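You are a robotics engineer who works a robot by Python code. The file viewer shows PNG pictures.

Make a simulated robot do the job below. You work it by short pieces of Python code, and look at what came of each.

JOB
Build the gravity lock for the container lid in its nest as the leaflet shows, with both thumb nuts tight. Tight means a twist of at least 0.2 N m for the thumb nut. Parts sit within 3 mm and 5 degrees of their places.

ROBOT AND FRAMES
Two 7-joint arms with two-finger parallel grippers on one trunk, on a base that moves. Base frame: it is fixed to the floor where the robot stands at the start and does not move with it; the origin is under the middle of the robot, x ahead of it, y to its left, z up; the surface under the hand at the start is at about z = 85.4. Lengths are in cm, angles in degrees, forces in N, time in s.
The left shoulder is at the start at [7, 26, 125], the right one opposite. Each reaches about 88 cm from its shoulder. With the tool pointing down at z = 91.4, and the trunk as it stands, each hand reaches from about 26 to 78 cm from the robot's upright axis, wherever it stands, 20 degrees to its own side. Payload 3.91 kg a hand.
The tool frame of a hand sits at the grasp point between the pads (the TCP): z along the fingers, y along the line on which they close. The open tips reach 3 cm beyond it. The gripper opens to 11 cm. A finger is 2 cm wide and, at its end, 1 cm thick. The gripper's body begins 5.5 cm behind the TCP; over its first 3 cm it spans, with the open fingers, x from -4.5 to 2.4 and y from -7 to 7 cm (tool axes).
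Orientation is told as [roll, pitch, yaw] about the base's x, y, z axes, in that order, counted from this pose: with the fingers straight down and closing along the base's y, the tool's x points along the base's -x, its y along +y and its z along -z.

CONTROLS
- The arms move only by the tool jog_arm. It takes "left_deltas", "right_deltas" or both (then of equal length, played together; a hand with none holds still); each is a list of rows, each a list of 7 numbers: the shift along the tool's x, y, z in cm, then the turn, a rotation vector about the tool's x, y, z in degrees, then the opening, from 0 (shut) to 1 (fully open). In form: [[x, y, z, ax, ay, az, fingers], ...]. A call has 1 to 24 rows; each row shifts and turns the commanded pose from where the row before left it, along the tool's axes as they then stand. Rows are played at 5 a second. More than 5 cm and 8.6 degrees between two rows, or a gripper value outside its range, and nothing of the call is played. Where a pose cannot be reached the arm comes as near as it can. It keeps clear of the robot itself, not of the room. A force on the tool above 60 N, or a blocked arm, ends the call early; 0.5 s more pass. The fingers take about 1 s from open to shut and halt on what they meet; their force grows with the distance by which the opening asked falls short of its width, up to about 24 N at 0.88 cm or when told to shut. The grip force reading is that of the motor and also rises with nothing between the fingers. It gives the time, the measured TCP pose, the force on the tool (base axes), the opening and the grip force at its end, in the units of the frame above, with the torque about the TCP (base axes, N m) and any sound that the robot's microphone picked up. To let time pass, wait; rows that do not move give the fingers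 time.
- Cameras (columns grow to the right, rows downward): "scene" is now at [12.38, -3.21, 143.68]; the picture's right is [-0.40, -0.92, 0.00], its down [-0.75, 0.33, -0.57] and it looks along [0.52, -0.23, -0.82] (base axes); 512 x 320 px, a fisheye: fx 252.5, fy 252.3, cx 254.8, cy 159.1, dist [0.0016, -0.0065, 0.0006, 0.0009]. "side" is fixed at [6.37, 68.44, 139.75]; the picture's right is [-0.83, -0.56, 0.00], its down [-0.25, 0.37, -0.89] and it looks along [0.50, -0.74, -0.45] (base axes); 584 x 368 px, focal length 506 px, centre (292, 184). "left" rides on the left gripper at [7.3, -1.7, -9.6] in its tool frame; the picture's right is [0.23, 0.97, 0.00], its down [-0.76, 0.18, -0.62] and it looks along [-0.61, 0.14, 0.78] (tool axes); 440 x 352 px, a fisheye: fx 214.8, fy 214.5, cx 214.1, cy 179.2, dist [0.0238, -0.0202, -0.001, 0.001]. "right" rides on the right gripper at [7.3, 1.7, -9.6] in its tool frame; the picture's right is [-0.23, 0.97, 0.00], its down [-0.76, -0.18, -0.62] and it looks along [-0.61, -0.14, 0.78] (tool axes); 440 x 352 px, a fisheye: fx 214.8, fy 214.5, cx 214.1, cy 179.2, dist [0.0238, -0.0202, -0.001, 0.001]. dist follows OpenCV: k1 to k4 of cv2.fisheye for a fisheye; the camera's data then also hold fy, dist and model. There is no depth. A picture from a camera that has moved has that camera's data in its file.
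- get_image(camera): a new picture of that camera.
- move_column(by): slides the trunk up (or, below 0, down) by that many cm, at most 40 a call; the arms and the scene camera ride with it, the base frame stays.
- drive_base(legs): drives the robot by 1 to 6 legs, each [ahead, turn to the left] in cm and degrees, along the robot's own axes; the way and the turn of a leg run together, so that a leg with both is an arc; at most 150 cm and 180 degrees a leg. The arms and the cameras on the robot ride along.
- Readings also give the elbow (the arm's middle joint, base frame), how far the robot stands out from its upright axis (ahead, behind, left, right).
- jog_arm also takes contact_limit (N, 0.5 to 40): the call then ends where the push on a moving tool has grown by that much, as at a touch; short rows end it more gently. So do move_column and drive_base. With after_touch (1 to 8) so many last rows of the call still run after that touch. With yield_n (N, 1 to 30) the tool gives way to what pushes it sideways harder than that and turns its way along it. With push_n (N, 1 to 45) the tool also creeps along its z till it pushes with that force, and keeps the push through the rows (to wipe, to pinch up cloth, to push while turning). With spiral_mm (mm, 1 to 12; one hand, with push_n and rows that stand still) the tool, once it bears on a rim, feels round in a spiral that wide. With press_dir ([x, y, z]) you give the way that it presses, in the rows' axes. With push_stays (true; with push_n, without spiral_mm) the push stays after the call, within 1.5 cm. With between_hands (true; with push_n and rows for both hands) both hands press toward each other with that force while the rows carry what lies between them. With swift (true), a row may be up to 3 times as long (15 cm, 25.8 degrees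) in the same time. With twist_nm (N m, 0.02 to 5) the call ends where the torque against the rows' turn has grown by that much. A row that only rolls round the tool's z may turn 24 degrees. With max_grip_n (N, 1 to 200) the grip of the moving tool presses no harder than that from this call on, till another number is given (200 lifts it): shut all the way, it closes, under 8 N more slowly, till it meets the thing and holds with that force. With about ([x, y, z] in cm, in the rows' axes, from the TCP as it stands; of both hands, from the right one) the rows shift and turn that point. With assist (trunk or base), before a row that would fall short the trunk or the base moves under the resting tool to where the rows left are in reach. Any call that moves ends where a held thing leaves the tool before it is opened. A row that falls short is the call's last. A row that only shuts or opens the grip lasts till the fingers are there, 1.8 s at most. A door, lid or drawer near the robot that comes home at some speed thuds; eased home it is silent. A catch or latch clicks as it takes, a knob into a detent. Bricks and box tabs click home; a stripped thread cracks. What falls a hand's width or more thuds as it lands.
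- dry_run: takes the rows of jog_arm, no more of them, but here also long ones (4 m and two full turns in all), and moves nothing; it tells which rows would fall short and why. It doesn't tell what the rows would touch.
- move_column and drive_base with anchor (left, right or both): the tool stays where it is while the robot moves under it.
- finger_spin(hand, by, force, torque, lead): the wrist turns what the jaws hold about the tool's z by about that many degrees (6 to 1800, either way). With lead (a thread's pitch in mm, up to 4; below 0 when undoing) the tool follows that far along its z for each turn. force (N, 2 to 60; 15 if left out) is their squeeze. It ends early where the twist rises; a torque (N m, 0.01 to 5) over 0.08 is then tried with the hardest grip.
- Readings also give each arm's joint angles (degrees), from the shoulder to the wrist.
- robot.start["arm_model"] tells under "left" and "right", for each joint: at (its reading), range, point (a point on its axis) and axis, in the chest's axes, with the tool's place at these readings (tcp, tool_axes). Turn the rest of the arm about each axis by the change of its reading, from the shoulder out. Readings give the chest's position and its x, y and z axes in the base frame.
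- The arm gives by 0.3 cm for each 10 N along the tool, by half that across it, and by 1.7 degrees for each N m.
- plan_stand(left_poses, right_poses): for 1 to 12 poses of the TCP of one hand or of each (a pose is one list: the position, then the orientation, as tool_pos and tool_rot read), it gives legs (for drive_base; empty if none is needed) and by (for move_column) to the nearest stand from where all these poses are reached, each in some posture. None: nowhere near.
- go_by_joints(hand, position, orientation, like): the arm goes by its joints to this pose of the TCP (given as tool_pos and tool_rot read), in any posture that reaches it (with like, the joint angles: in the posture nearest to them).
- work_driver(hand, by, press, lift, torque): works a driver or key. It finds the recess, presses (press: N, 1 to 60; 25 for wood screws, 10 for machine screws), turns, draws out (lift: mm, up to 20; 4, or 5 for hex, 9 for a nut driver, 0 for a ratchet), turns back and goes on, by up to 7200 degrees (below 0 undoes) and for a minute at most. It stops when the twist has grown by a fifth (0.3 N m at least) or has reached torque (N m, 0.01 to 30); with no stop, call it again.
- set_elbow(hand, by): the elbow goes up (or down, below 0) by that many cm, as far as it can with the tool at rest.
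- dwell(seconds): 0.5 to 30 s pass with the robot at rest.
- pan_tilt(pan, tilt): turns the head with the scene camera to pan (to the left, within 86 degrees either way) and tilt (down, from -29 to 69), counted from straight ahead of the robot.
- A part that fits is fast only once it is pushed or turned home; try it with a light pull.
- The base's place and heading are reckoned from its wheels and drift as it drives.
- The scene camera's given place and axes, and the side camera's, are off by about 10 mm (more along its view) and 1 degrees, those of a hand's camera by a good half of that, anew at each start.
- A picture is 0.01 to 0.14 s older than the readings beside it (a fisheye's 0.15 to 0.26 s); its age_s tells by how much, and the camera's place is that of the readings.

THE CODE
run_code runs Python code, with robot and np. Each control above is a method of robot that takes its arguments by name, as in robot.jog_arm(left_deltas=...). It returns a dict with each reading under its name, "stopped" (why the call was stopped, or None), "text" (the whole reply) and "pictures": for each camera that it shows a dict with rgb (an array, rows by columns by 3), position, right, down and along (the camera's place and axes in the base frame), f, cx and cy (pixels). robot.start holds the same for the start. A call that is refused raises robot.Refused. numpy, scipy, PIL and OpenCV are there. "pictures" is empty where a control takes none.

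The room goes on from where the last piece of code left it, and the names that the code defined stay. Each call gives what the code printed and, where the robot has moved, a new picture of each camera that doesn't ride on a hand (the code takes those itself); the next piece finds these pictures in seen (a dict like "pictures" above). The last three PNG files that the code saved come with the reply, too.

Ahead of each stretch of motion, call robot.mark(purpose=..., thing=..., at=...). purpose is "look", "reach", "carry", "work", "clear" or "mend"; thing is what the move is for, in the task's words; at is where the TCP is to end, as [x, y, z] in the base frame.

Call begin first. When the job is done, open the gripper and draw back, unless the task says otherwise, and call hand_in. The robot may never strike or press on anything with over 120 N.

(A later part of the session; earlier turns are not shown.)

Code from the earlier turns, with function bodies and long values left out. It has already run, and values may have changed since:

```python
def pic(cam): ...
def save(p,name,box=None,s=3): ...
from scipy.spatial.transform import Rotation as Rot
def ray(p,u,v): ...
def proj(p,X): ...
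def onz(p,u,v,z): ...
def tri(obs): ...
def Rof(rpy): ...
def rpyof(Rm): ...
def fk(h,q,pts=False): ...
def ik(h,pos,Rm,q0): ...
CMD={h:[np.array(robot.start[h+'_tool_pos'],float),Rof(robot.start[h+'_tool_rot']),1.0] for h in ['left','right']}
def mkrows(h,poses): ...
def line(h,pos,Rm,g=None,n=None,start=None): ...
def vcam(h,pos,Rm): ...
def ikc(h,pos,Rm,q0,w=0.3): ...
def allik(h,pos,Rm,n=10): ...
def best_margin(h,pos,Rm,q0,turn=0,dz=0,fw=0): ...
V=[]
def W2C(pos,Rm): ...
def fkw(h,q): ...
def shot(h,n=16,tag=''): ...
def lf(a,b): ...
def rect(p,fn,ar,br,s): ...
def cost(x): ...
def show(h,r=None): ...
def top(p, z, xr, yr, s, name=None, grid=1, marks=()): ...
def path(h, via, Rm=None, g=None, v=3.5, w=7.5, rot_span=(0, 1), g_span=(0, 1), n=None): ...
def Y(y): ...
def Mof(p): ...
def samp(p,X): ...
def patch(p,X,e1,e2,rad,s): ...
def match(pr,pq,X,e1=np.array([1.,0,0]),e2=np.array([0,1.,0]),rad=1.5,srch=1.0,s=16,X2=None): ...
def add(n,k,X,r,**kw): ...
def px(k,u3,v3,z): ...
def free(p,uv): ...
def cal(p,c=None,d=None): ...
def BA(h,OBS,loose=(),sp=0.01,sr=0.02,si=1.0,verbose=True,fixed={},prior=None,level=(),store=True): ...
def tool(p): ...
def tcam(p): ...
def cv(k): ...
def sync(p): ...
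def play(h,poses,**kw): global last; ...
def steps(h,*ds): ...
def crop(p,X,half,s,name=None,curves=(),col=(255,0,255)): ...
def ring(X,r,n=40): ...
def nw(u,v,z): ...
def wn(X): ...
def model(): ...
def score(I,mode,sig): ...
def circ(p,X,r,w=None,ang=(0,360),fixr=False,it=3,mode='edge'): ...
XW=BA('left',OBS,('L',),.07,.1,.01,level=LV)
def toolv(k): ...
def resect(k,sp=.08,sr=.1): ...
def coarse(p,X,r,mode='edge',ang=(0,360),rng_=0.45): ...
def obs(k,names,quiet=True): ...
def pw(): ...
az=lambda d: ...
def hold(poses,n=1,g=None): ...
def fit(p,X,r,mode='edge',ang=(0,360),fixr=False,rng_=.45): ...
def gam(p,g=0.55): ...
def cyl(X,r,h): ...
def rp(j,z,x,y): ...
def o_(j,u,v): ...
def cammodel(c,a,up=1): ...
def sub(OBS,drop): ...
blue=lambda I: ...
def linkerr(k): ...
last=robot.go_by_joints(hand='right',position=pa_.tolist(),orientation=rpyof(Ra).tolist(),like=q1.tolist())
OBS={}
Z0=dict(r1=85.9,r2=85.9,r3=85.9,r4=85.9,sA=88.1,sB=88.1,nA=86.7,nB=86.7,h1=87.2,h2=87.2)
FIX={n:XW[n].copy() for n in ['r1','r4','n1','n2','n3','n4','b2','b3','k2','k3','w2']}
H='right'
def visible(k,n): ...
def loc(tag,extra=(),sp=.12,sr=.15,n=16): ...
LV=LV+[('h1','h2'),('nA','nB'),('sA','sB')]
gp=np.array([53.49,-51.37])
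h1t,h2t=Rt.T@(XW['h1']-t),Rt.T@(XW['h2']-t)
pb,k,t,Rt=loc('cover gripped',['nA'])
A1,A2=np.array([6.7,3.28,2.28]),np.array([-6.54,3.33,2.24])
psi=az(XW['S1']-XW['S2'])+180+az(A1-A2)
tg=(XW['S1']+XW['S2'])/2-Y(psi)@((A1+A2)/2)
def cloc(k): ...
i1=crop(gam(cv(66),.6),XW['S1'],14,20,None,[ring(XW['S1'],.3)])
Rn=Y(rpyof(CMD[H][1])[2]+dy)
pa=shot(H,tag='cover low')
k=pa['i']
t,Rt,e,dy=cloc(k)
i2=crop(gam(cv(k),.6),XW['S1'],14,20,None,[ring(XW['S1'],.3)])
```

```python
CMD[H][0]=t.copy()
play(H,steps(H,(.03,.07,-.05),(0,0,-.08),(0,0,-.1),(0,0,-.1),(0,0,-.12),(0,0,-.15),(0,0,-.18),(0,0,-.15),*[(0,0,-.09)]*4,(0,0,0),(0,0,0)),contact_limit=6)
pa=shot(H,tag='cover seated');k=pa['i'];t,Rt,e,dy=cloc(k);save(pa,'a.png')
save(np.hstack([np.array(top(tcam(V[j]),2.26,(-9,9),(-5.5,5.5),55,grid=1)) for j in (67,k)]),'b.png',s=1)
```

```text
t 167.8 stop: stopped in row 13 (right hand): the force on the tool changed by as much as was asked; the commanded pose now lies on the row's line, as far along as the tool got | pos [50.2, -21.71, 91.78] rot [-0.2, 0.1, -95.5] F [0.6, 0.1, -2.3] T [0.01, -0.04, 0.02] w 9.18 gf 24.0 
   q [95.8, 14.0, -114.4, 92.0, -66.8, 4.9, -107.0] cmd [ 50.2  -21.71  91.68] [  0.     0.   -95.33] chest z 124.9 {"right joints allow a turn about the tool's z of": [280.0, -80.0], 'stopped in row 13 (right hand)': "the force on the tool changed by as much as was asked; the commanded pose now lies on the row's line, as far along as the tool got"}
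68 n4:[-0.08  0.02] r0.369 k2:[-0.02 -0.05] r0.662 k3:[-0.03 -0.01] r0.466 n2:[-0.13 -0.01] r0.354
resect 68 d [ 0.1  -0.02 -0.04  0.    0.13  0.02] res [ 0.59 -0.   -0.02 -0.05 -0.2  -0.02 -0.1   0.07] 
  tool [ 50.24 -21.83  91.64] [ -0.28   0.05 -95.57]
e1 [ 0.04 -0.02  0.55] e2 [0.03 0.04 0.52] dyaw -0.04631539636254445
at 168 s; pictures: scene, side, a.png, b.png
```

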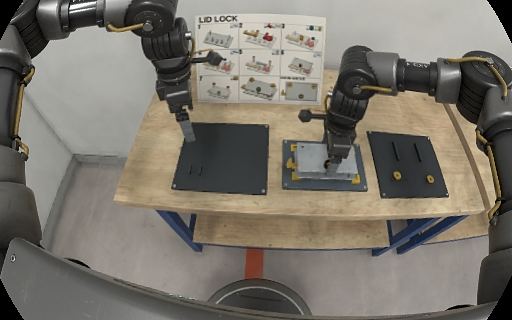

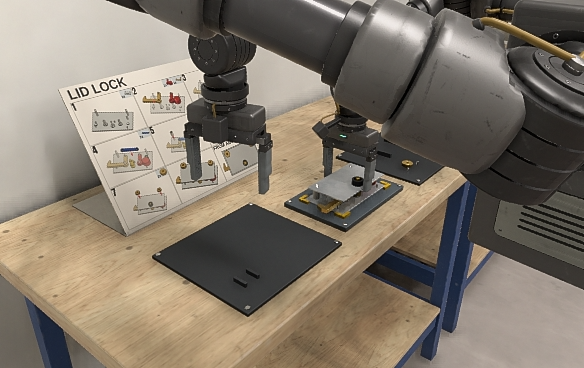

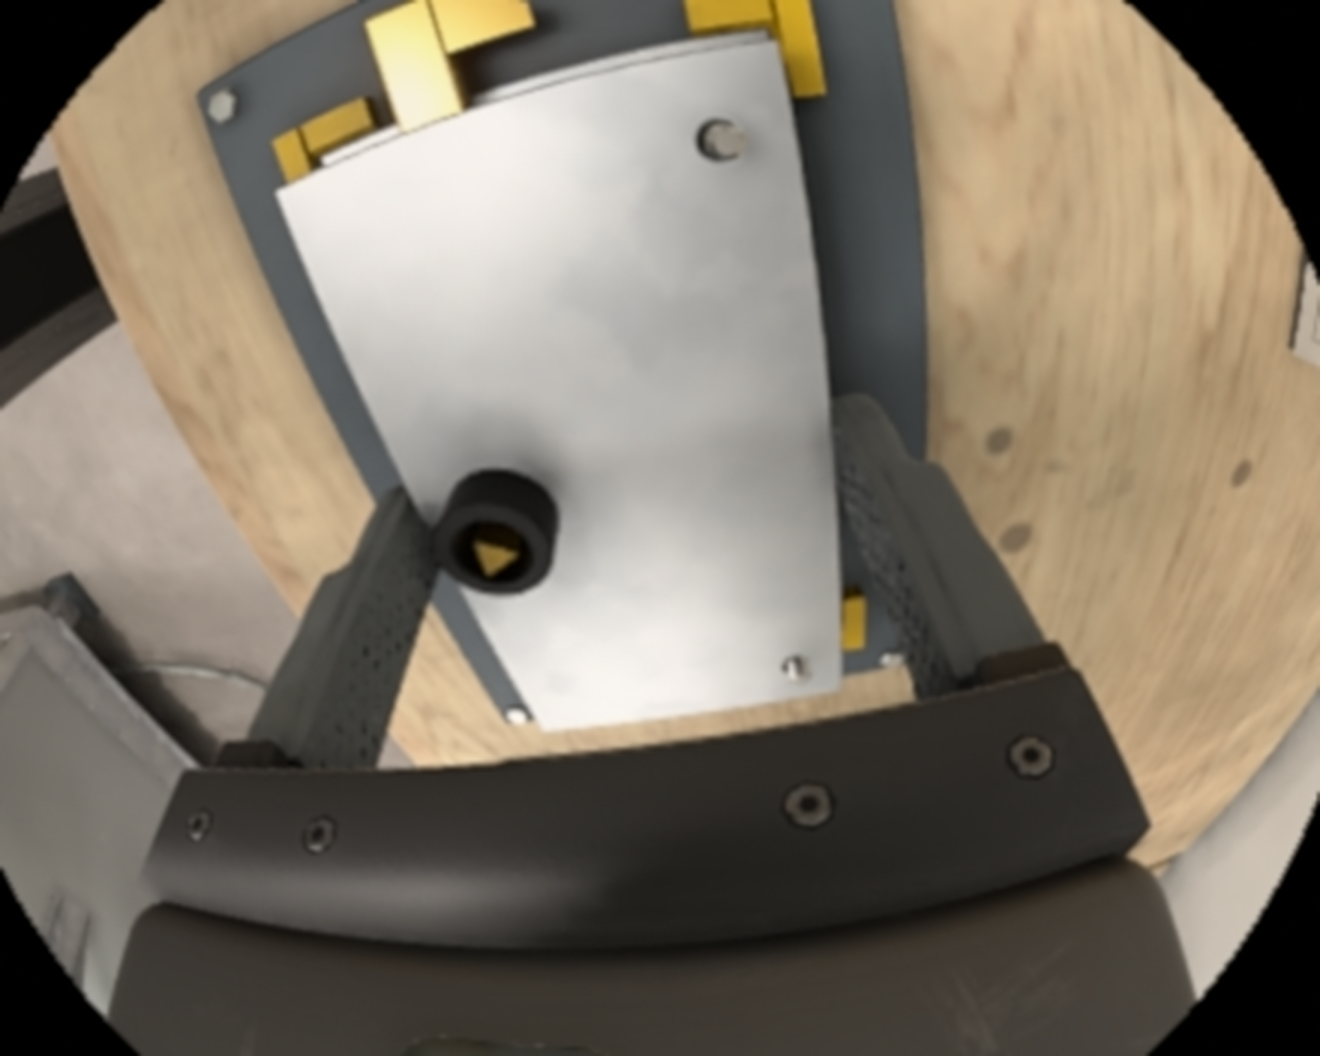

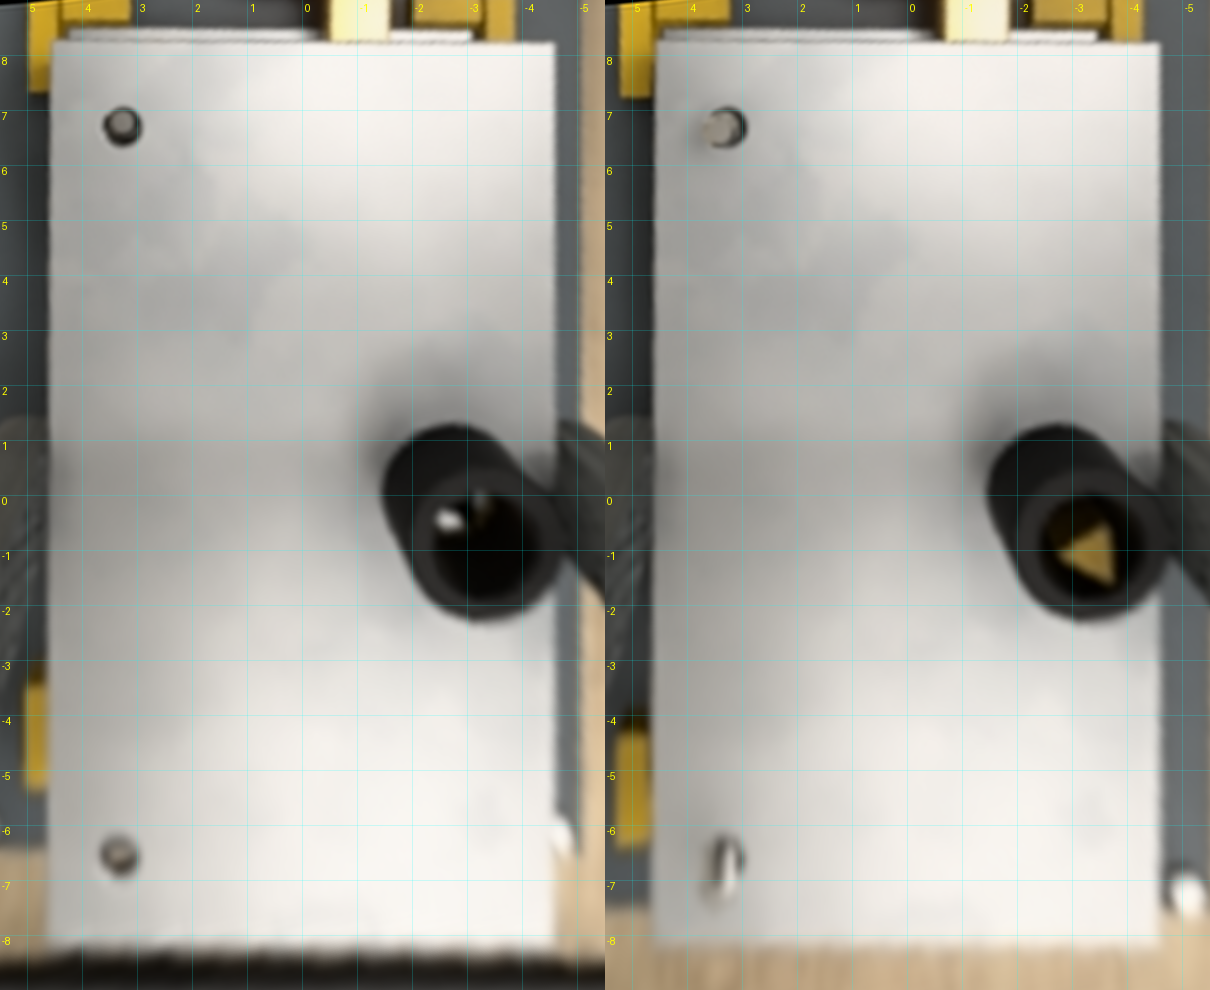

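```python
CMD[H][0]=t.copy()
play(H,steps(H,(0.02,0,-.07),(0,0,-.06),(0,0,0),(0,0,0)))
pa=shot(H,tag='cover seated2');k=pa['i'];t,Rt,e,dy=cloc(k)
robot.mark(purpose="clear",thing="cover",at=[50.25,-21.8,96])
play(H,steps(H,(0,0,0,.82),(0,0,0,.92),(0,0,0.2,.97),(0,0,1.5,1),(0,0,2.2,1),(0,0,1.0,1),(0,0,.15,1)))
pa=shot(H,tag='cover released');k=pa['i'];obs(k,['n4','k2','k3','n2']);resect(k,.3,.15)
top(cv(k),89.3,(43,58),(-33,-10),55,'a.png',1)
gp=XW['nA']
robot.mark(purpose="reach",thing="first thumb nut",at=[*gp[:2],89.0])
play(H,hold(path(H,[(49,-27,98.5),(*gp[:2],97.5),(*gp[:2],92)],Y(285),0.38,v=3.8),2))
pa,k,t,Rt=loc('over nA',['nA','nB']);save(pa,'b.png')
```

```text
t 168.7 stop: None | pos [50.21, -21.71, 91.78] rot [-0.2, 0.1, -95.5] F [-1.1, 0.2, 0.8] T [-0.09, -0.05, -0.04] w 9.18 gf 24.1 
   q [95.8, 14.0, -114.4, 91.9, -66.8, 4.9, -107.1] cmd [ 50.26 -21.83  91.51] [  0.     0.   -95.33] chest z 124.91 {'left_mean force': [0.05, -0.23, 0.27], 'right_mean force': [-0.15, 0.16, 0.55], "right joints allow a turn about the tool's z of": [280.0, -80.0]}
69 n4:[-0.09  0.01] r0.383 k2:[-0.01 -0.07] r0.664 k3:[-0.04 -0.03] r0.467 n2:[-0.13 -0.05] r0.372
resect 69 d [ 0.11 -0.03 -0.04  0.05  0.12  0.  ] res [ 0.55 -0.03 -0.03 -0.05 -0.24 -0.03 -0.06  0.11] 
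  tool [ 50.26 -21.83  91.63] [ -0.26   0.1  -95.62]
e1 [ 0.01 -0.03  0.56] e2 [0.01 0.04 0.54] dyaw 0.002443876810005463
t 171.4 stop: None | pos [50.31, -21.92, 96.65] rot [-0.2, 0.1, -95.5] F [-0.3, 0.1, -0.4] T [0.04, -0.04, 0.01] w 10.96 gf 0.0 
   q [100.7, 15.0, -111.8, 94.6, -70.2, 8.9, -105.7] cmd [ 50.26 -21.83  96.56] [  0.     0.   -95.33] chest z 124.91 {"right joints allow a turn about the tool's z of": [280.0, -70.0]}
70 n4:[ 0.03 -0.04] r0.384 k2:[ 0.54 -0.41] r0.526 BAD k3:[ 0.06 -0.08] r0.459 n2:[ 0.06 -0.02] r0.405
resect 70 d [-0.05  0.1  -0.04 -0.13  0.01 -0.01] res [-0.01  0.17  0.04  0.01 -0.03 -0.15] 
  tool [ 50.23 -21.89  96.57] [  0.08  -0.05 -95.65]
t 173.7 stop: None | pos [44.77, -43.64, 92.24] rot [0.2, 0.2, -75.3] F [0.1, 0.1, -0.3] T [-0.03, 0.02, 0.02] w 4.2 gf 0.0 
   q [101.1, 42.8, -122.6, 99.7, -63.8, 4.0, -149.4] cmd [ 44.8  -43.63  92.  ] [  0.   0. -75.] chest z 124.86 {'left_mean force': [0.17, -0.2, 0.15], 'right_mean force': [0.36, 0.05, -0.03], "right joints allow a turn about the tool's z of": [320.0, -30.0]}
71 n2:[-0.16 -0.06] r0.378 r1:[-0.2  -0.03] r0.411 r4:[-0.14  0.03] r0.38 nA:[-0.16  0.05] r0.325 nB:[-0.24  0.02] r0.233 BAD
resect 71 d [ 0.13  0.02  0.04 -0.07 -0.02  0.19] res [-0.09  0.03  0.15 -0.05  0.04 -0.21 -0.07  0.21] 
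  tool [ 44.85 -43.66  92.16] [  0.24   0.14 -75.3 ]
at 174 s; pictures: scene, side, a.png, b.png
```

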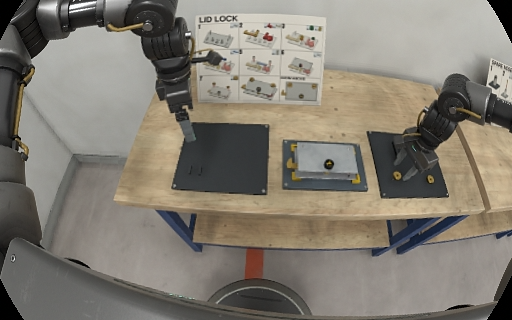

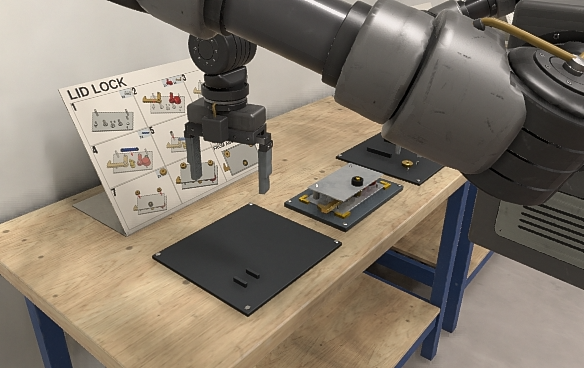

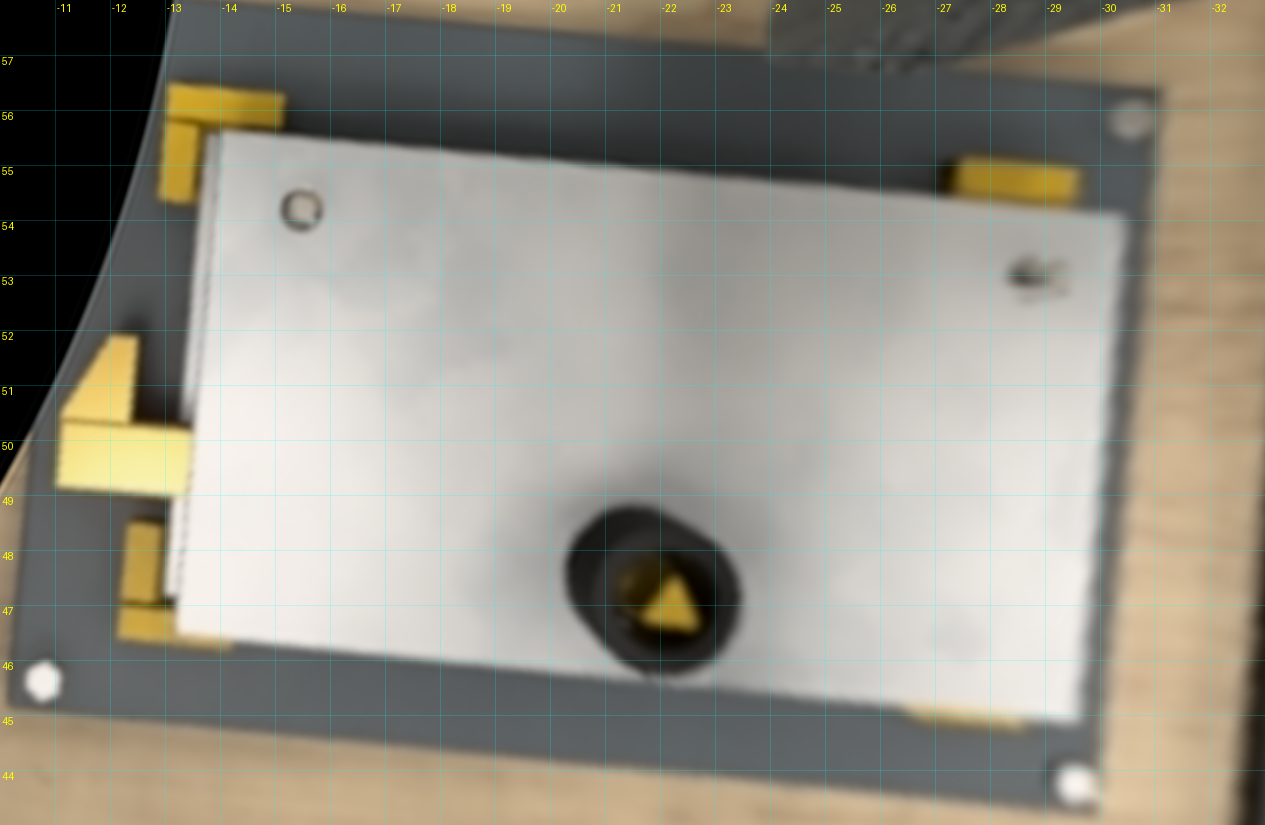

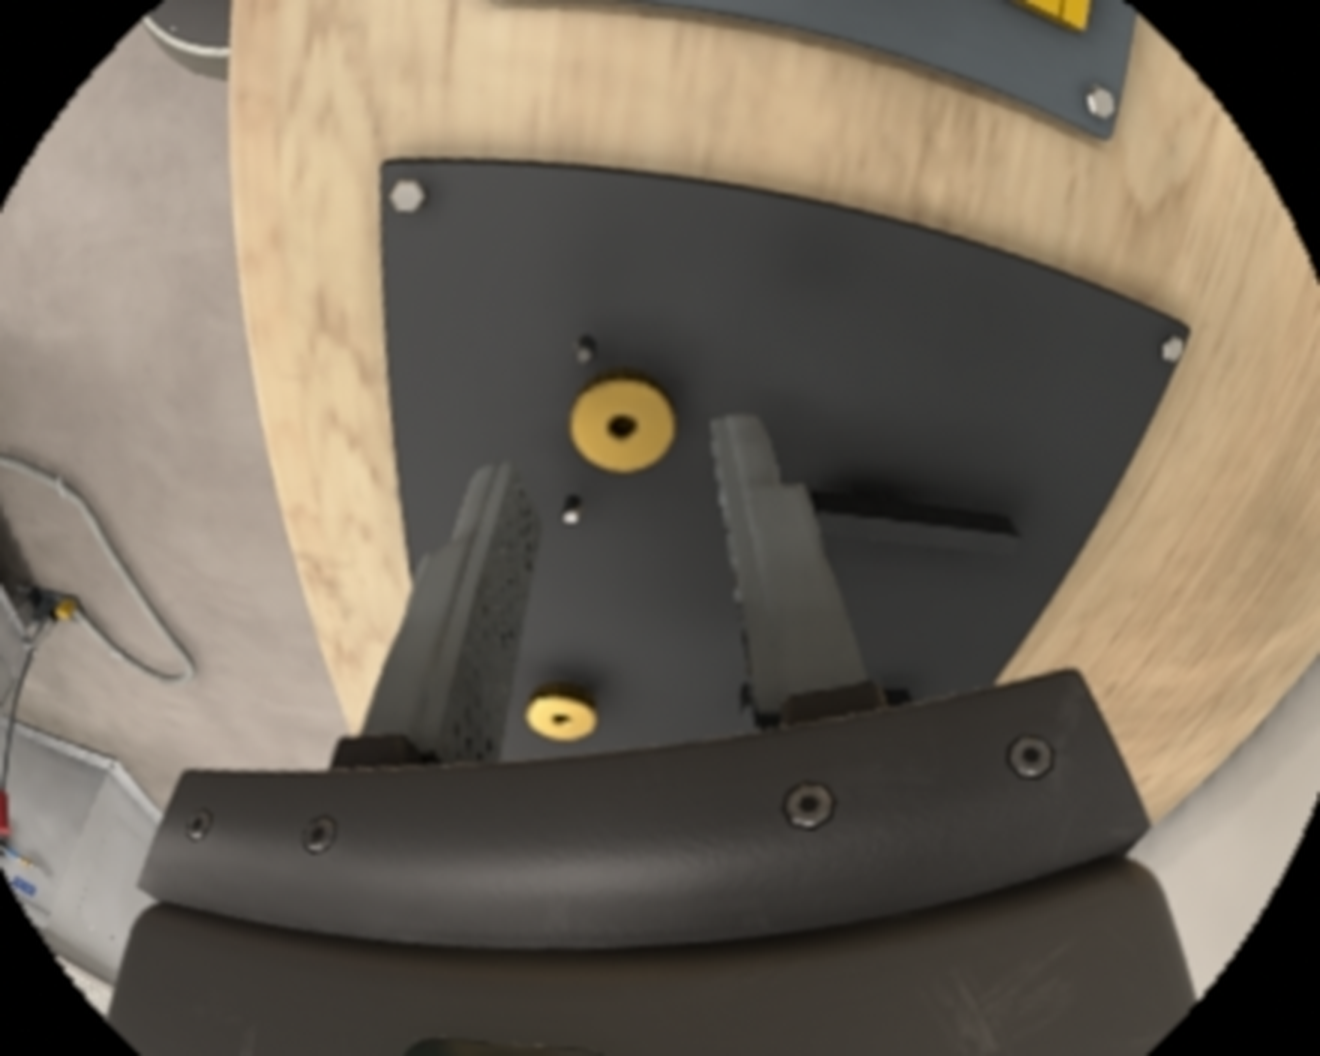

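```python
obs(70,['n3'])
XW.update(BA('right',sub(OBS,(54,56,57,59,62,65,68,69)),('R',),.1,.15,.01,fixed=FIX,level=LV,verbose=True));print({n:XW[n].round(2).tolist() for n in ('nA','nB')})
def nutm(X): return [ring(X,1.37),ring(X-[0,0,.6],1.37),ring(X-[0,0,1.1],1.37)]
save(np.hstack([crop(gam(cv(j),.5),XW['nA'],26,8,None,c) for j,c in ((30,[]),(64,[]),(71,[]))]),'a.png',s=1)
save(np.hstack([crop(gam(cv(j),.5),XW['nA'],26,8,None,nutm(XW['nA'])) for j in (30,64,71)]),'b.png',s=1)
print(fit(cv(71),XW['nA'],1.37,'down'))
```

```text
70 n3:[-0.01 -0.12] r0.375
cost 131.2 cal [0.358, 0.644, 0.567, 0.281, -0.35, -0.27, 0.001, 0.0, -0.001, -0.002] sd [0.04, 0.04, 0.03, 0.06, 0.07, 0.05, 0.01, 0.01, 0.01, 0.01]
50 15 med px 0.15 max 1.27 r3 [ 0.08  0.09 -0.02  0.09 -0.14  0.09]
51 16 med px 0.06 max 0.58 n4 [ 0.04  0.01 -0.01  0.01  0.04 -0.08]
52 9 med px 0.07 max 0.6 n2 [ 0.18  0.04  0.07 -0.09 -0.08  0.04]
53 5 med px 0.03 max 0.45 r4 [-0.03  0.04  0.01 -0.06 -0.25 -0.01]
55 12 med px 0.11 max 0.52 b3 [0.11 0.04 0.03 0.04 0.17 0.1 ]
58 7 med px 0.05 max 0.71 n3 [ 0.05 -0.12  0.01  0.23 -0.19 -0.02]
60 5 med px 0.1 max 0.87 r4 [0.11 0.22 0.01 0.1  0.05 0.07]
61 7 med px 0.11 max 0.48 n3 [-0.2   0.13 -0.12  0.11  0.03  0.05]
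63 4 med px 0.03 max 0.1 nA [ 0.1  -0.11 -0.01 -0.1  -0.1  -0.23]
64 3 med px 0.03 max 0.05 nA [ 0.1   0.02  0.03  0.06  0.   -0.07]
66 4 med px 0.05 max 0.22 n2 [-0.02 -0.07 -0.07 -0.12  0.03 -0.15]
67 4 med px 0.05 max 0.15 n2 [ 0.02 -0.07 -0.2   0.06  0.04 -0.01]
70 4 med px 0.05 max 0.45 n2 [-0.07  0.04 -0.01  0.07 -0.05  0.01]
71 4 med px 0.06 max 0.22 n2 [ 0.1   0.01  0.06 -0.03 -0.06  0.2 ]
R 16 med px 0.1 max 0.5 n2 [-0.03 -0.03  0.1   0.06  0.06 -0.06]
{'nA': [44.8, -43.62, 86.92], 'nB': [42.61, -56.11, 86.9]}
crop origin 320 202 scale 8
crop origin 23 84 scale 8
crop origin 181 116 scale 8
crop origin 320 202 scale 8
crop origin 23 84 scale 8
crop origin 181 116 scale 8
(array([ 44.82, -43.62,  86.92]), 1.31, 0.007)
at 174 s; pictures: a.png, b.png
```

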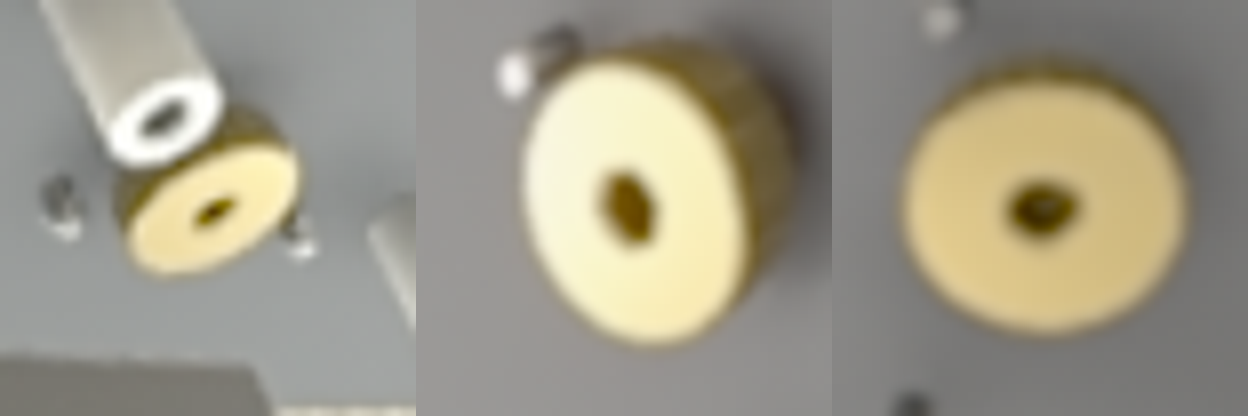

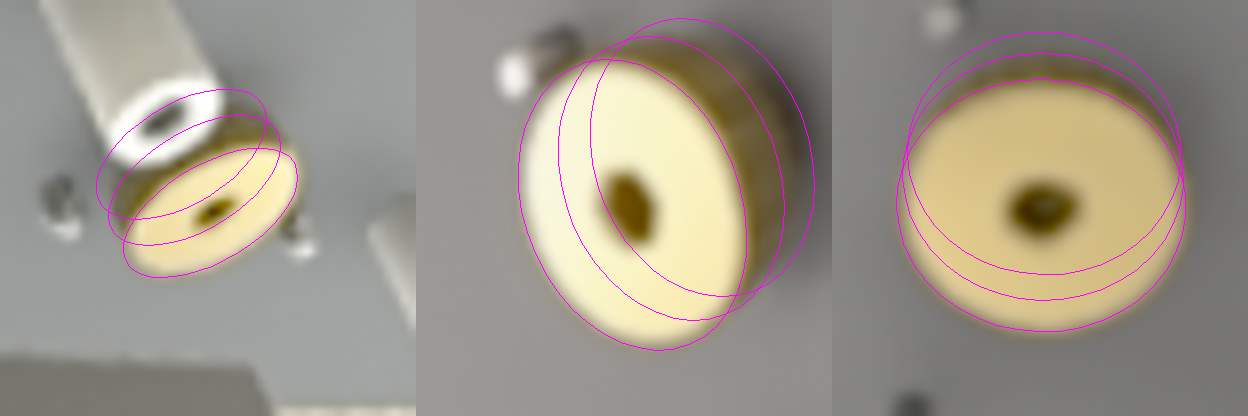

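```python
t,Rt=toolv(71);CMD[H][0]=t.copy();gp=XW['nA']+[.01,0,0]
play(H,hold(path(H,[(*gp[:2],91),(*gp[:2],89.02)],Y(285),0.33,v=1.6),2),contact_limit=5)
pa,k,t,Rt=loc('nA astride',['nA']);n0=Rt.T@(XW['nA']-t);nf=fit(tcam(pa),n0,1.31,'down');print(n0,nf,fit(tcam(pa),n0,.32,'up'))
d=Rt@[nf[0][0],nf[0][1]-.02,0];assert np.linalg.norm(d)<.3
play(H,steps(H,(d[0],d[1],0),(0,0,0),(0,0,0,0.0)))
pb,k,t,Rt=loc('nA gripped');print(fit(tcam(pb),n0,1.31,'down',[(-50,50),(130,230)]),fit(tcam(pb),n0,.32,'up'))
save(np.hstack([np.array(top(gam(tcam(q),.8),n0[2],(-2.5,2.5),(-2.5,2.5),120,grid=.5)) for q in (pa,pb)]),'b.png',s=1)
```

```text
t 175.6 stop: None | pos [44.72, -43.46, 89.04] rot [0.0, 0.3, -75.2] F [0.3, 0.5, -0.5] T [0.0, -0.03, 0.03] w 3.57 gf 0.0 
   q [97.2, 41.9, -123.1, 97.4, -61.2, 1.9, -150.7] cmd [ 44.81 -43.62  89.02] [  0.   0. -75.] chest z 124.87 {'left_mean force': [-0.18, 0.34, 0.08], 'right_mean force': [0.08, -0.61, 0.12], "right joints allow a turn about the tool's z of": [330.0, -20.0]}
72 r1:[0.19 0.03] r0.428 r4:[-0.03  0.1 ] r0.397 nA:[0.01 0.03] r0.356
resect 72 d [-0.02 -0.1  -0.11 -0.01  0.04  0.11] res [ 0.   -0.02  0.    0.03 -0.   -0.02] 
  tool [ 44.74 -43.64  88.93] [  0.12   0.25 -75.12]
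[-0.    0.06  2.01] (array([-0.03,  0.07,  2.01]), 1.308, 0.012) (array([-0.  ,  0.06,  2.01]), 0.352, 0.013)
t 176.7 stop: None | pos [44.76, -43.47, 89.01] rot [0.0, 0.3, -75.2] F [-0.3, 0.3, -0.1] T [0.01, 0.02, -0.01] w 2.35 gf 24.1 
   q [97.1, 41.9, -123.1, 97.3, -61.1, 1.9, -150.8] cmd [ 44.87 -43.63  89.02] [  0.   0. -75.] chest z 124.86 {'left_mean force': [-0.1, 0.01, -0.23], 'right_mean force': [-0.01, -0.16, -0.04], "right joints allow a turn about the tool's z of": [330.0, -20.0]}
73 r1:[0.18 0.01] r0.429 r4:[-0.    0.08] r0.389
resect 73 d [-0.02 -0.08 -0.09 -0.01  0.06  0.11] res [-0.   -0.03  0.    0.02] 
  tool [ 44.75 -43.64  88.93] [  0.1    0.28 -75.13]
(array([-0.05,  0.  ,  2.01]), 1.329, 0.006) (array([-0.1 ,  0.04,  2.01]), 0.368, 0.006)
at 177 s; pictures: scene, side, b.png
```

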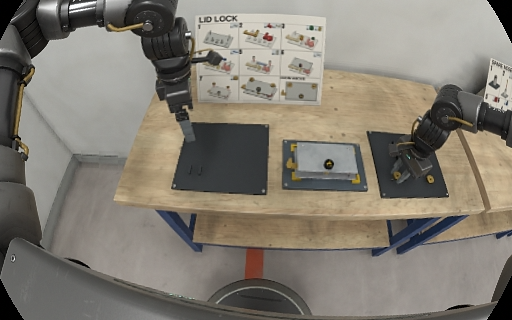

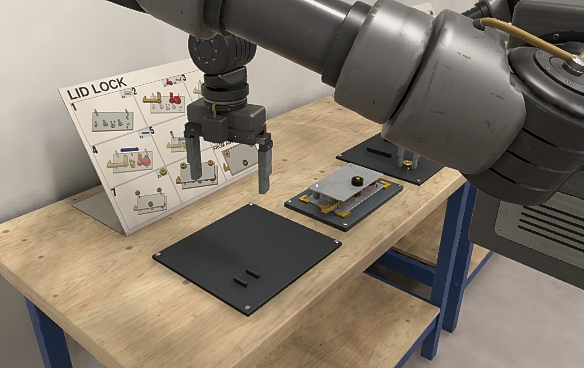

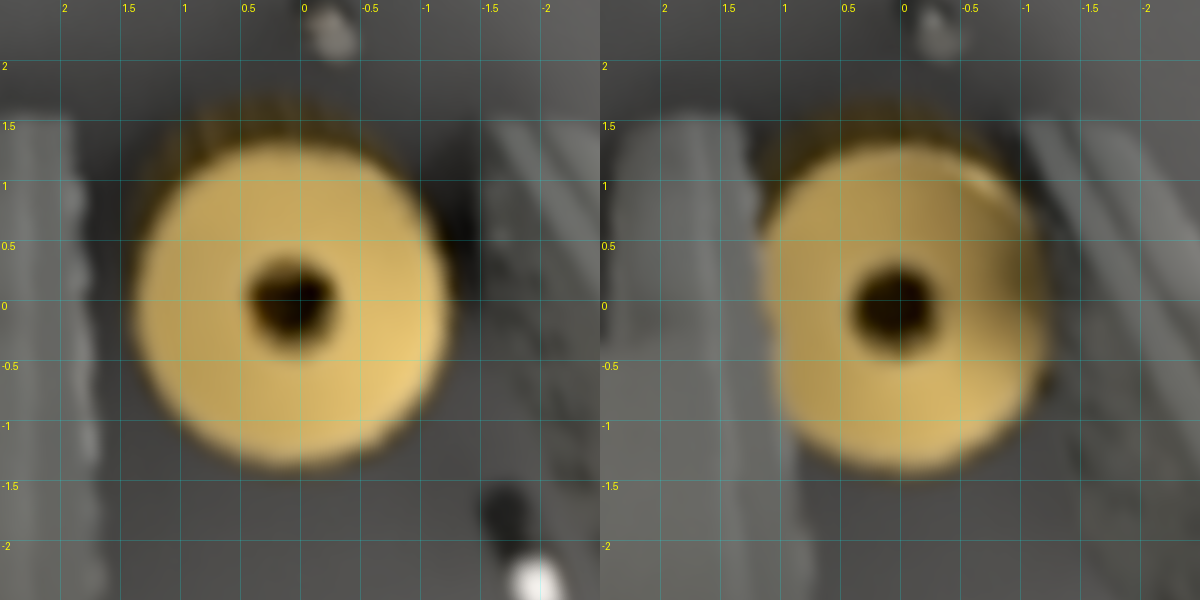

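```python
CMD[H][0]=t.copy();nBt=np.array([-.05,.01,3.11]);tg=XW['S1']-Y(295)@nBt
robot.mark(purpose="carry",thing="first thumb nut",at=tg.tolist())
play(H,steps(H,(0,0,.3),(0,0,.5),(0,0,.5)),contact_limit=6);assert not last['stopped']
play(H,hold(path(H,[(*t[:2],97.5),(*tg[:2],98.5),(*tg[:2],95.5)],Y(295),v=3.8),2))
pa,k,t,Rt=loc('nA hover');save(pa,'a.png')
print(fit(tcam(pa),n0,1.31,'edge',[(-50,50),(130,230)],rng_=.15),fit(tcam(pa),n0,.34,'up'))
save(np.hstack([np.array(top(gam(tcam(pa),.8),n0[2],(-2.5,2.5),(-2.5,2.5),120,grid=.5)),np.array(top(cv(k),89.9,(52.2,56.2),(-17.5,-13.5),150,grid=.5,marks=[(*XW['S1'][:2],.3)]))]),'b.png',s=1)
```

```text
t 177.7 stop: None | pos [44.82, -43.55, 90.34] rot [0.1, 0.3, -75.2] F [-0.3, -0.8, 0.3] T [-0.01, 0.0, 0.02] w 2.35 gf 24.1 
   q [98.5, 42.2, -122.7, 98.2, -62.3, 2.7, -150.4] cmd [ 44.75 -43.64  90.23] [  0.   0. -75.] chest z 124.87 {"right joints allow a turn about the tool's z of": [320.0, -20.0]}
t 180.7 stop: None | pos [54.01, -15.25, 95.72] rot [0.4, 0.2, -65.4] F [0.1, 0.8, -0.3] T [0.0, -0.04, -0.01] w 2.35 gf 23.6 
   q [99.6, 3.2, -114.1, 80.5, -67.7, 13.2, -137.1] cmd [ 54.15 -15.46  95.5 ] [  0.   0. -65.] chest z 124.75 {'left_mean force': [0.17, 0.02, -0.2], 'right_mean force': [-0.08, 0.45, -0.72], "right joints allow a turn about the tool's z of": [310.0, -50.0]}
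74 n1:[ 0.01 -0.04] r0.384 n3:[-0.15 -0.35] r0.397 n4:[-0.09 -0.06] r0.372 b2:[ 0.01 -0.05] r0.424
resect 74 d [-0.03 -0.02 -0.1   0.19 -0.18 -0.01] res [-0.08  0.19 -0.02 -0.09  0.05  0.02  0.09 -0.17] 
  tool [ 53.99 -15.42  95.48] [  0.69   0.39 -65.43]
(array([-0.06,  0.03,  2.01]), 1.31, 0.012) (array([-0.03,  0.04,  2.01]), 0.31, 0.012)
at 181 s; pictures: scene, side, a.png, b.png
```

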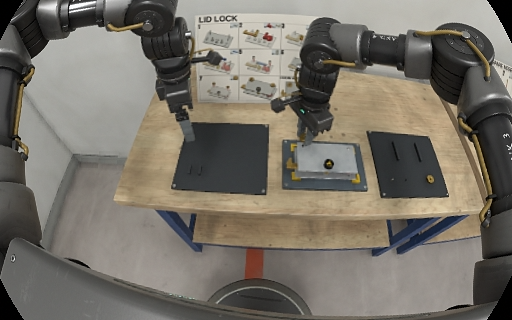

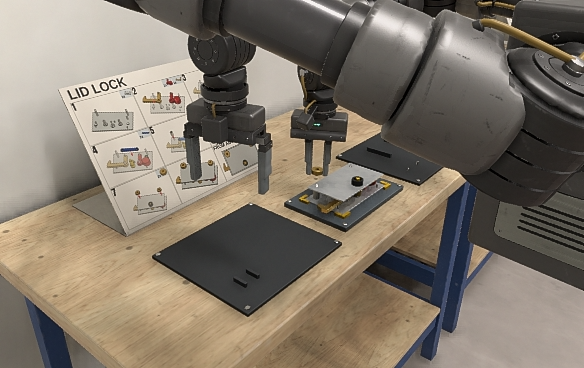

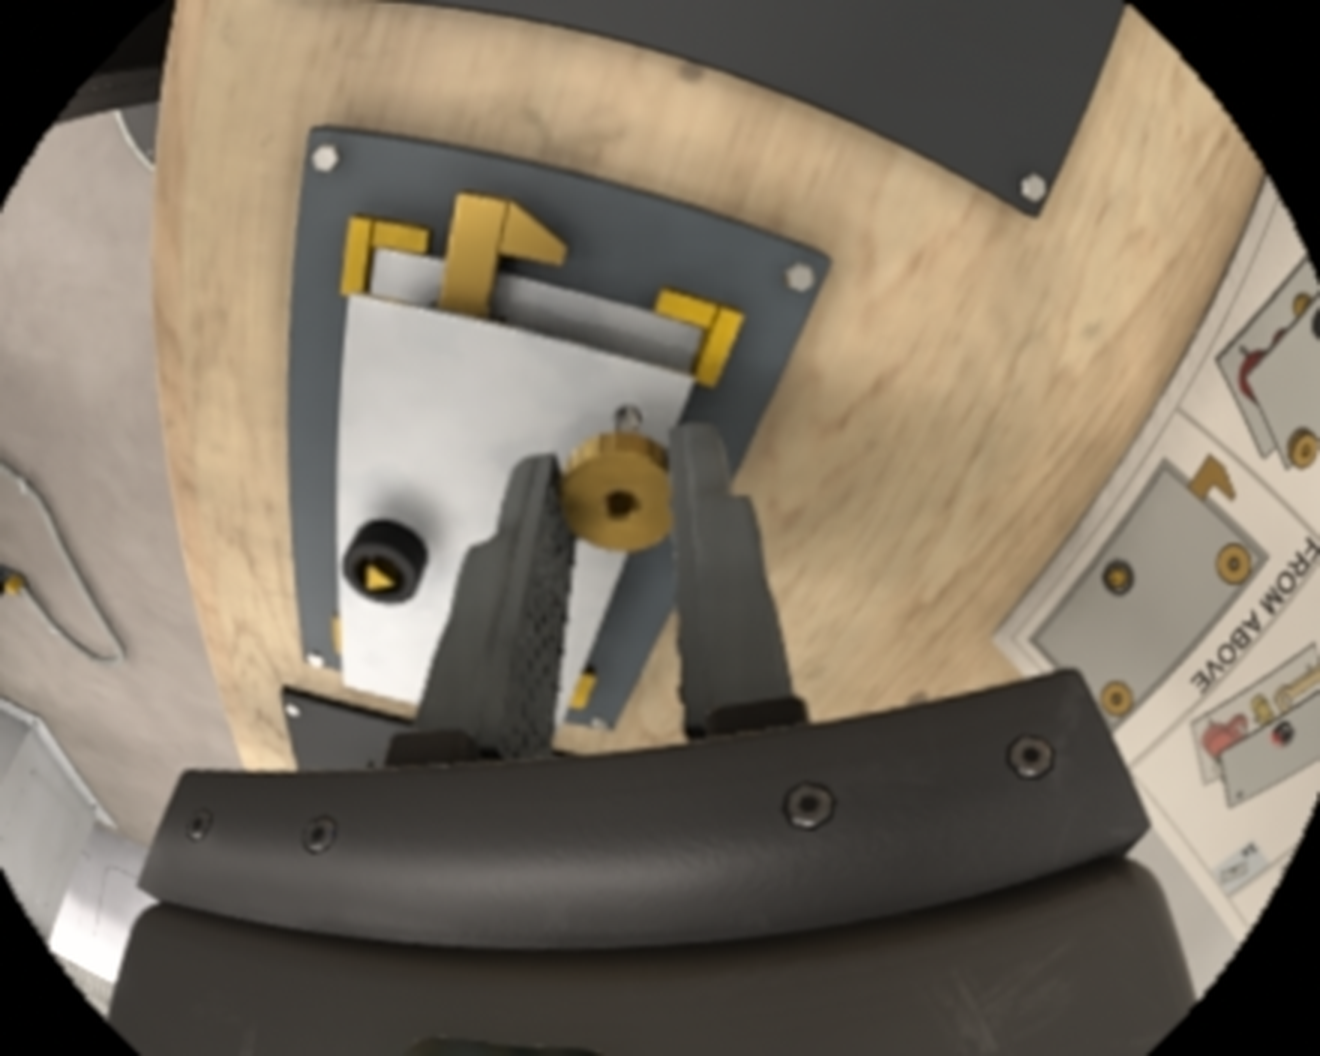

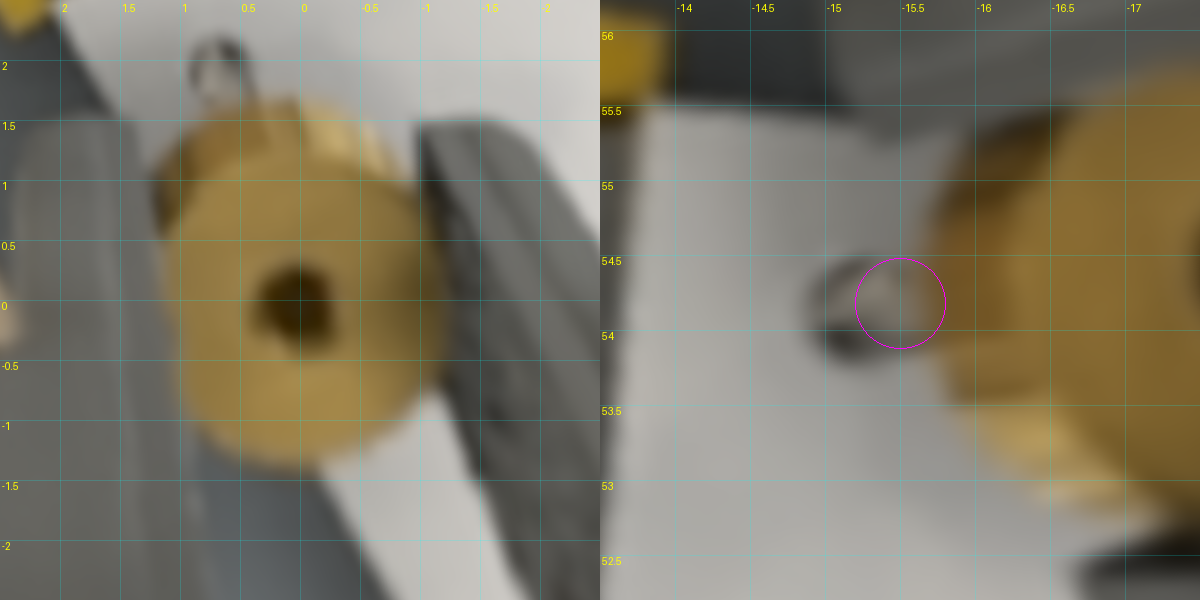

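```python
XW['S1']=np.array([54.17,-15.51,89.9]);nBt=np.array([-.05,.03,3.11]);e=XW['S1']-(t+Rt@nBt);print(e)
play(H,steps(H,(e[0]*.6,e[1]*.6,-.7),(e[0]*.4,e[1]*.4,-1.0),(0,0,e[2]+.25+1.7),(0,0,0),(0,0,0)))
pa,k,t,Rt=loc('nA low');e=XW['S1']-(t+Rt@nBt);print(e)
assert np.hypot(*e[:2])<.2
CMD[H][0]=t.copy()
play(H,steps(H,(e[0]*.8,e[1]*.8,-.08),*[(0,0,-.07)]*9),contact_limit=4)
pa,k,t,Rt=loc('nA on');print(t+Rt@nBt,fit(tcam(pa),n0,1.31,'edge',[(-50,50),(130,230)],rng_=.15));save(pa,'a.png',(140,100,280,220),8)
```

```text
[ 0.11 -0.09 -2.47]
t 181.7 stop: None | pos [54.22, -15.51, 93.47] rot [0.4, 0.2, -65.4] F [-1.0, -0.9, -1.5] T [-0.02, -0.01, 0.01] w 2.35 gf 24.0 
   q [97.4, 2.7, -115.4, 78.7, -66.3, 11.9, -138.1] cmd [ 54.26 -15.55  93.28] [  0.   0. -65.] chest z 124.75 {'left_mean force': [0.04, 0.38, 0.1], 'right_mean force': [0.04, -0.51, -0.31], "right joints allow a turn about the tool's z of": [310.0, -50.0]}
75 n1:[ 0.06 -0.02] r0.384 n3:[-0.08 -0.35] r0.375 n4:[ 0.02 -0.05] r0.373 b2:[ 0.03 -0.04] r0.424
resect 75 d [-0.09 -0.06 -0.02  0.32 -0.15 -0.03] res [-0.06  0.18  0.05 -0.09 -0.02 -0.05  0.05 -0.09] 
  tool [ 54.19 -15.44  93.34] [  0.68   0.38 -65.38]
[-0.1  -0.07 -0.33]
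t 183.5 stop: stopped in row 6 (right hand): the force on the tool changed by as much as was asked; the commanded pose now lies on the row's line, as far along as the tool got | pos [54.1, -15.49, 93.18] rot [0.2, 0.1, -65.4] F [-0.2, 0.3, 1.0] T [0.02, 0.02, 0.01] w 2.35 gf 23.8 
   q [97.2, 2.8, -115.5, 78.8, -66.3, 11.7, -138.1] cmd [ 54.1  -15.49  93.08] [  0.   0. -65.] chest z 124.75 {"right joints allow a turn about the tool's z of": [310.0, -50.0], 'stopped in row 6 (right hand)': "the force on the tool changed by as much as was asked; the commanded pose now lies on the row's line, as far along as the tool got"}
76 n1:[-0.04  0.13] r0.379 n3:[-0.14 -0.09] r0.37 n4:[-0.09  0.11] r0.371 b2:[-0.06  0.11] r0.423
resect 76 d [-0.01 -0.16 -0.03  0.14 -0.2   0.  ] res [-0.06  0.13  0.01 -0.07  0.02  0.01  0.07 -0.09] 
  tool [ 54.1  -15.56  93.07] [  0.62   0.32 -65.38]
[ 54.17 -15.56  89.96] (array([-0.05,  0.05,  2.01]), 1.301, 0.017)
at 183 s; pictures: scene, side, a.png
```

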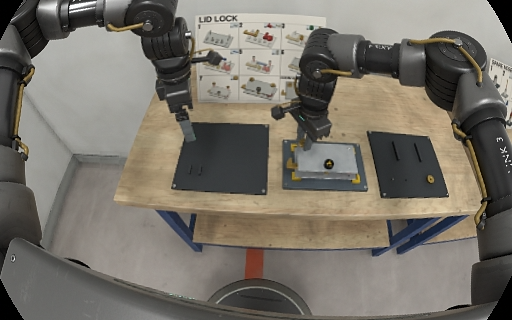

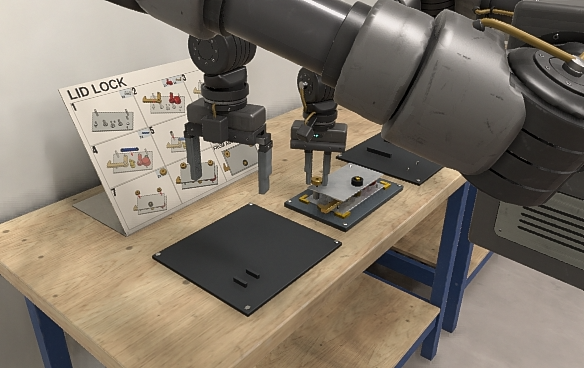

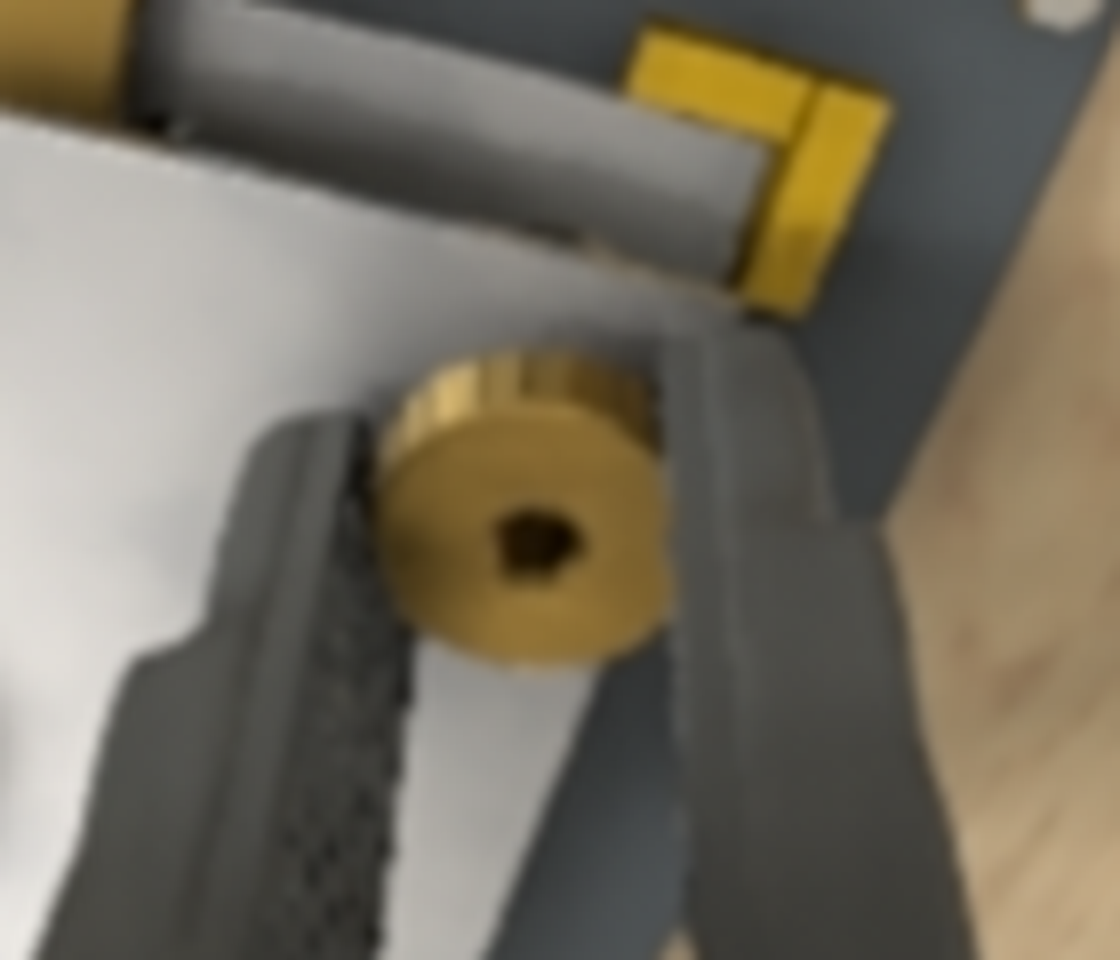

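```python
def roll(h,degs,dz=0,d0=(0,0,0)):
    p,Rm,g=CMD[h];out=[]
    if np.any(d0): p=p+d0;out.append((p,Rm,g))
    for a in degs:
        Rm=Rm@Rot.from_euler('z',a,degrees=True).as_matrix();p=p+[0,0,dz*a/360];out.append((p,Rm,g))
    return out
robot.mark(purpose="work",thing="first thumb nut",at=[54.17,-15.51,92.45])
play(H,roll(H,[10]+[20]*13+[10,0,0],d0=(0.02,.03,0)),push_n=4,twist_nm=0.2)
pa,k,t,Rt=loc('nA turned');print(t+Rt@nBt,fit(tcam(pa),n0,1.31,'edge',[(-50,50),(130,230)],rng_=.15));save(pa,'a.png')
```

```text
t 187.2 stop: None | pos [54.12, -15.59, 93.12] rot [0.0, 0.1, 14.7] F [-0.1, -0.2, 5.5] T [0.01, 0.04, 0.05] w 2.34 gf 24.1 
   q [86.1, 4.8, -93.7, 72.7, -85.0, -2.6, 132.8] cmd [ 54.12 -15.59  93.02] [ 0.  0. 15.] chest z 124.79 {'left_mean force': [0.12, 0.01, -0.68], 'right_mean force': [-0.64, -0.55, 3.25], "right joints allow a turn about the tool's z of": [40.0, -330.0]}
77 n2:[-0.1   0.26] r0.463 BAD n4:[0.05 0.13] r0.369 k2:[-0.19 -0.23] r0.663 k3:[-0.13 -0.2 ] r0.458 b2:[ 0.19 -0.15] r0.402 b3:[0.15 0.04] r0.408
resect 77 d [ 0.13 -0.12  0.02  0.12  0.32  0.85] res [-0.46 -0.15 -0.04 -0.11  0.46  0.16  0.06  0.1   0.07 -0.01] 
  tool [ 54.22 -15.58  92.99] [ 0.24  0.23 15.57]
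[ 54.25 -15.53  89.88] (array([-0.04,  0.03,  2.01]), 1.312, 0.011)
at 187 s; pictures: scene, side, a.png
```

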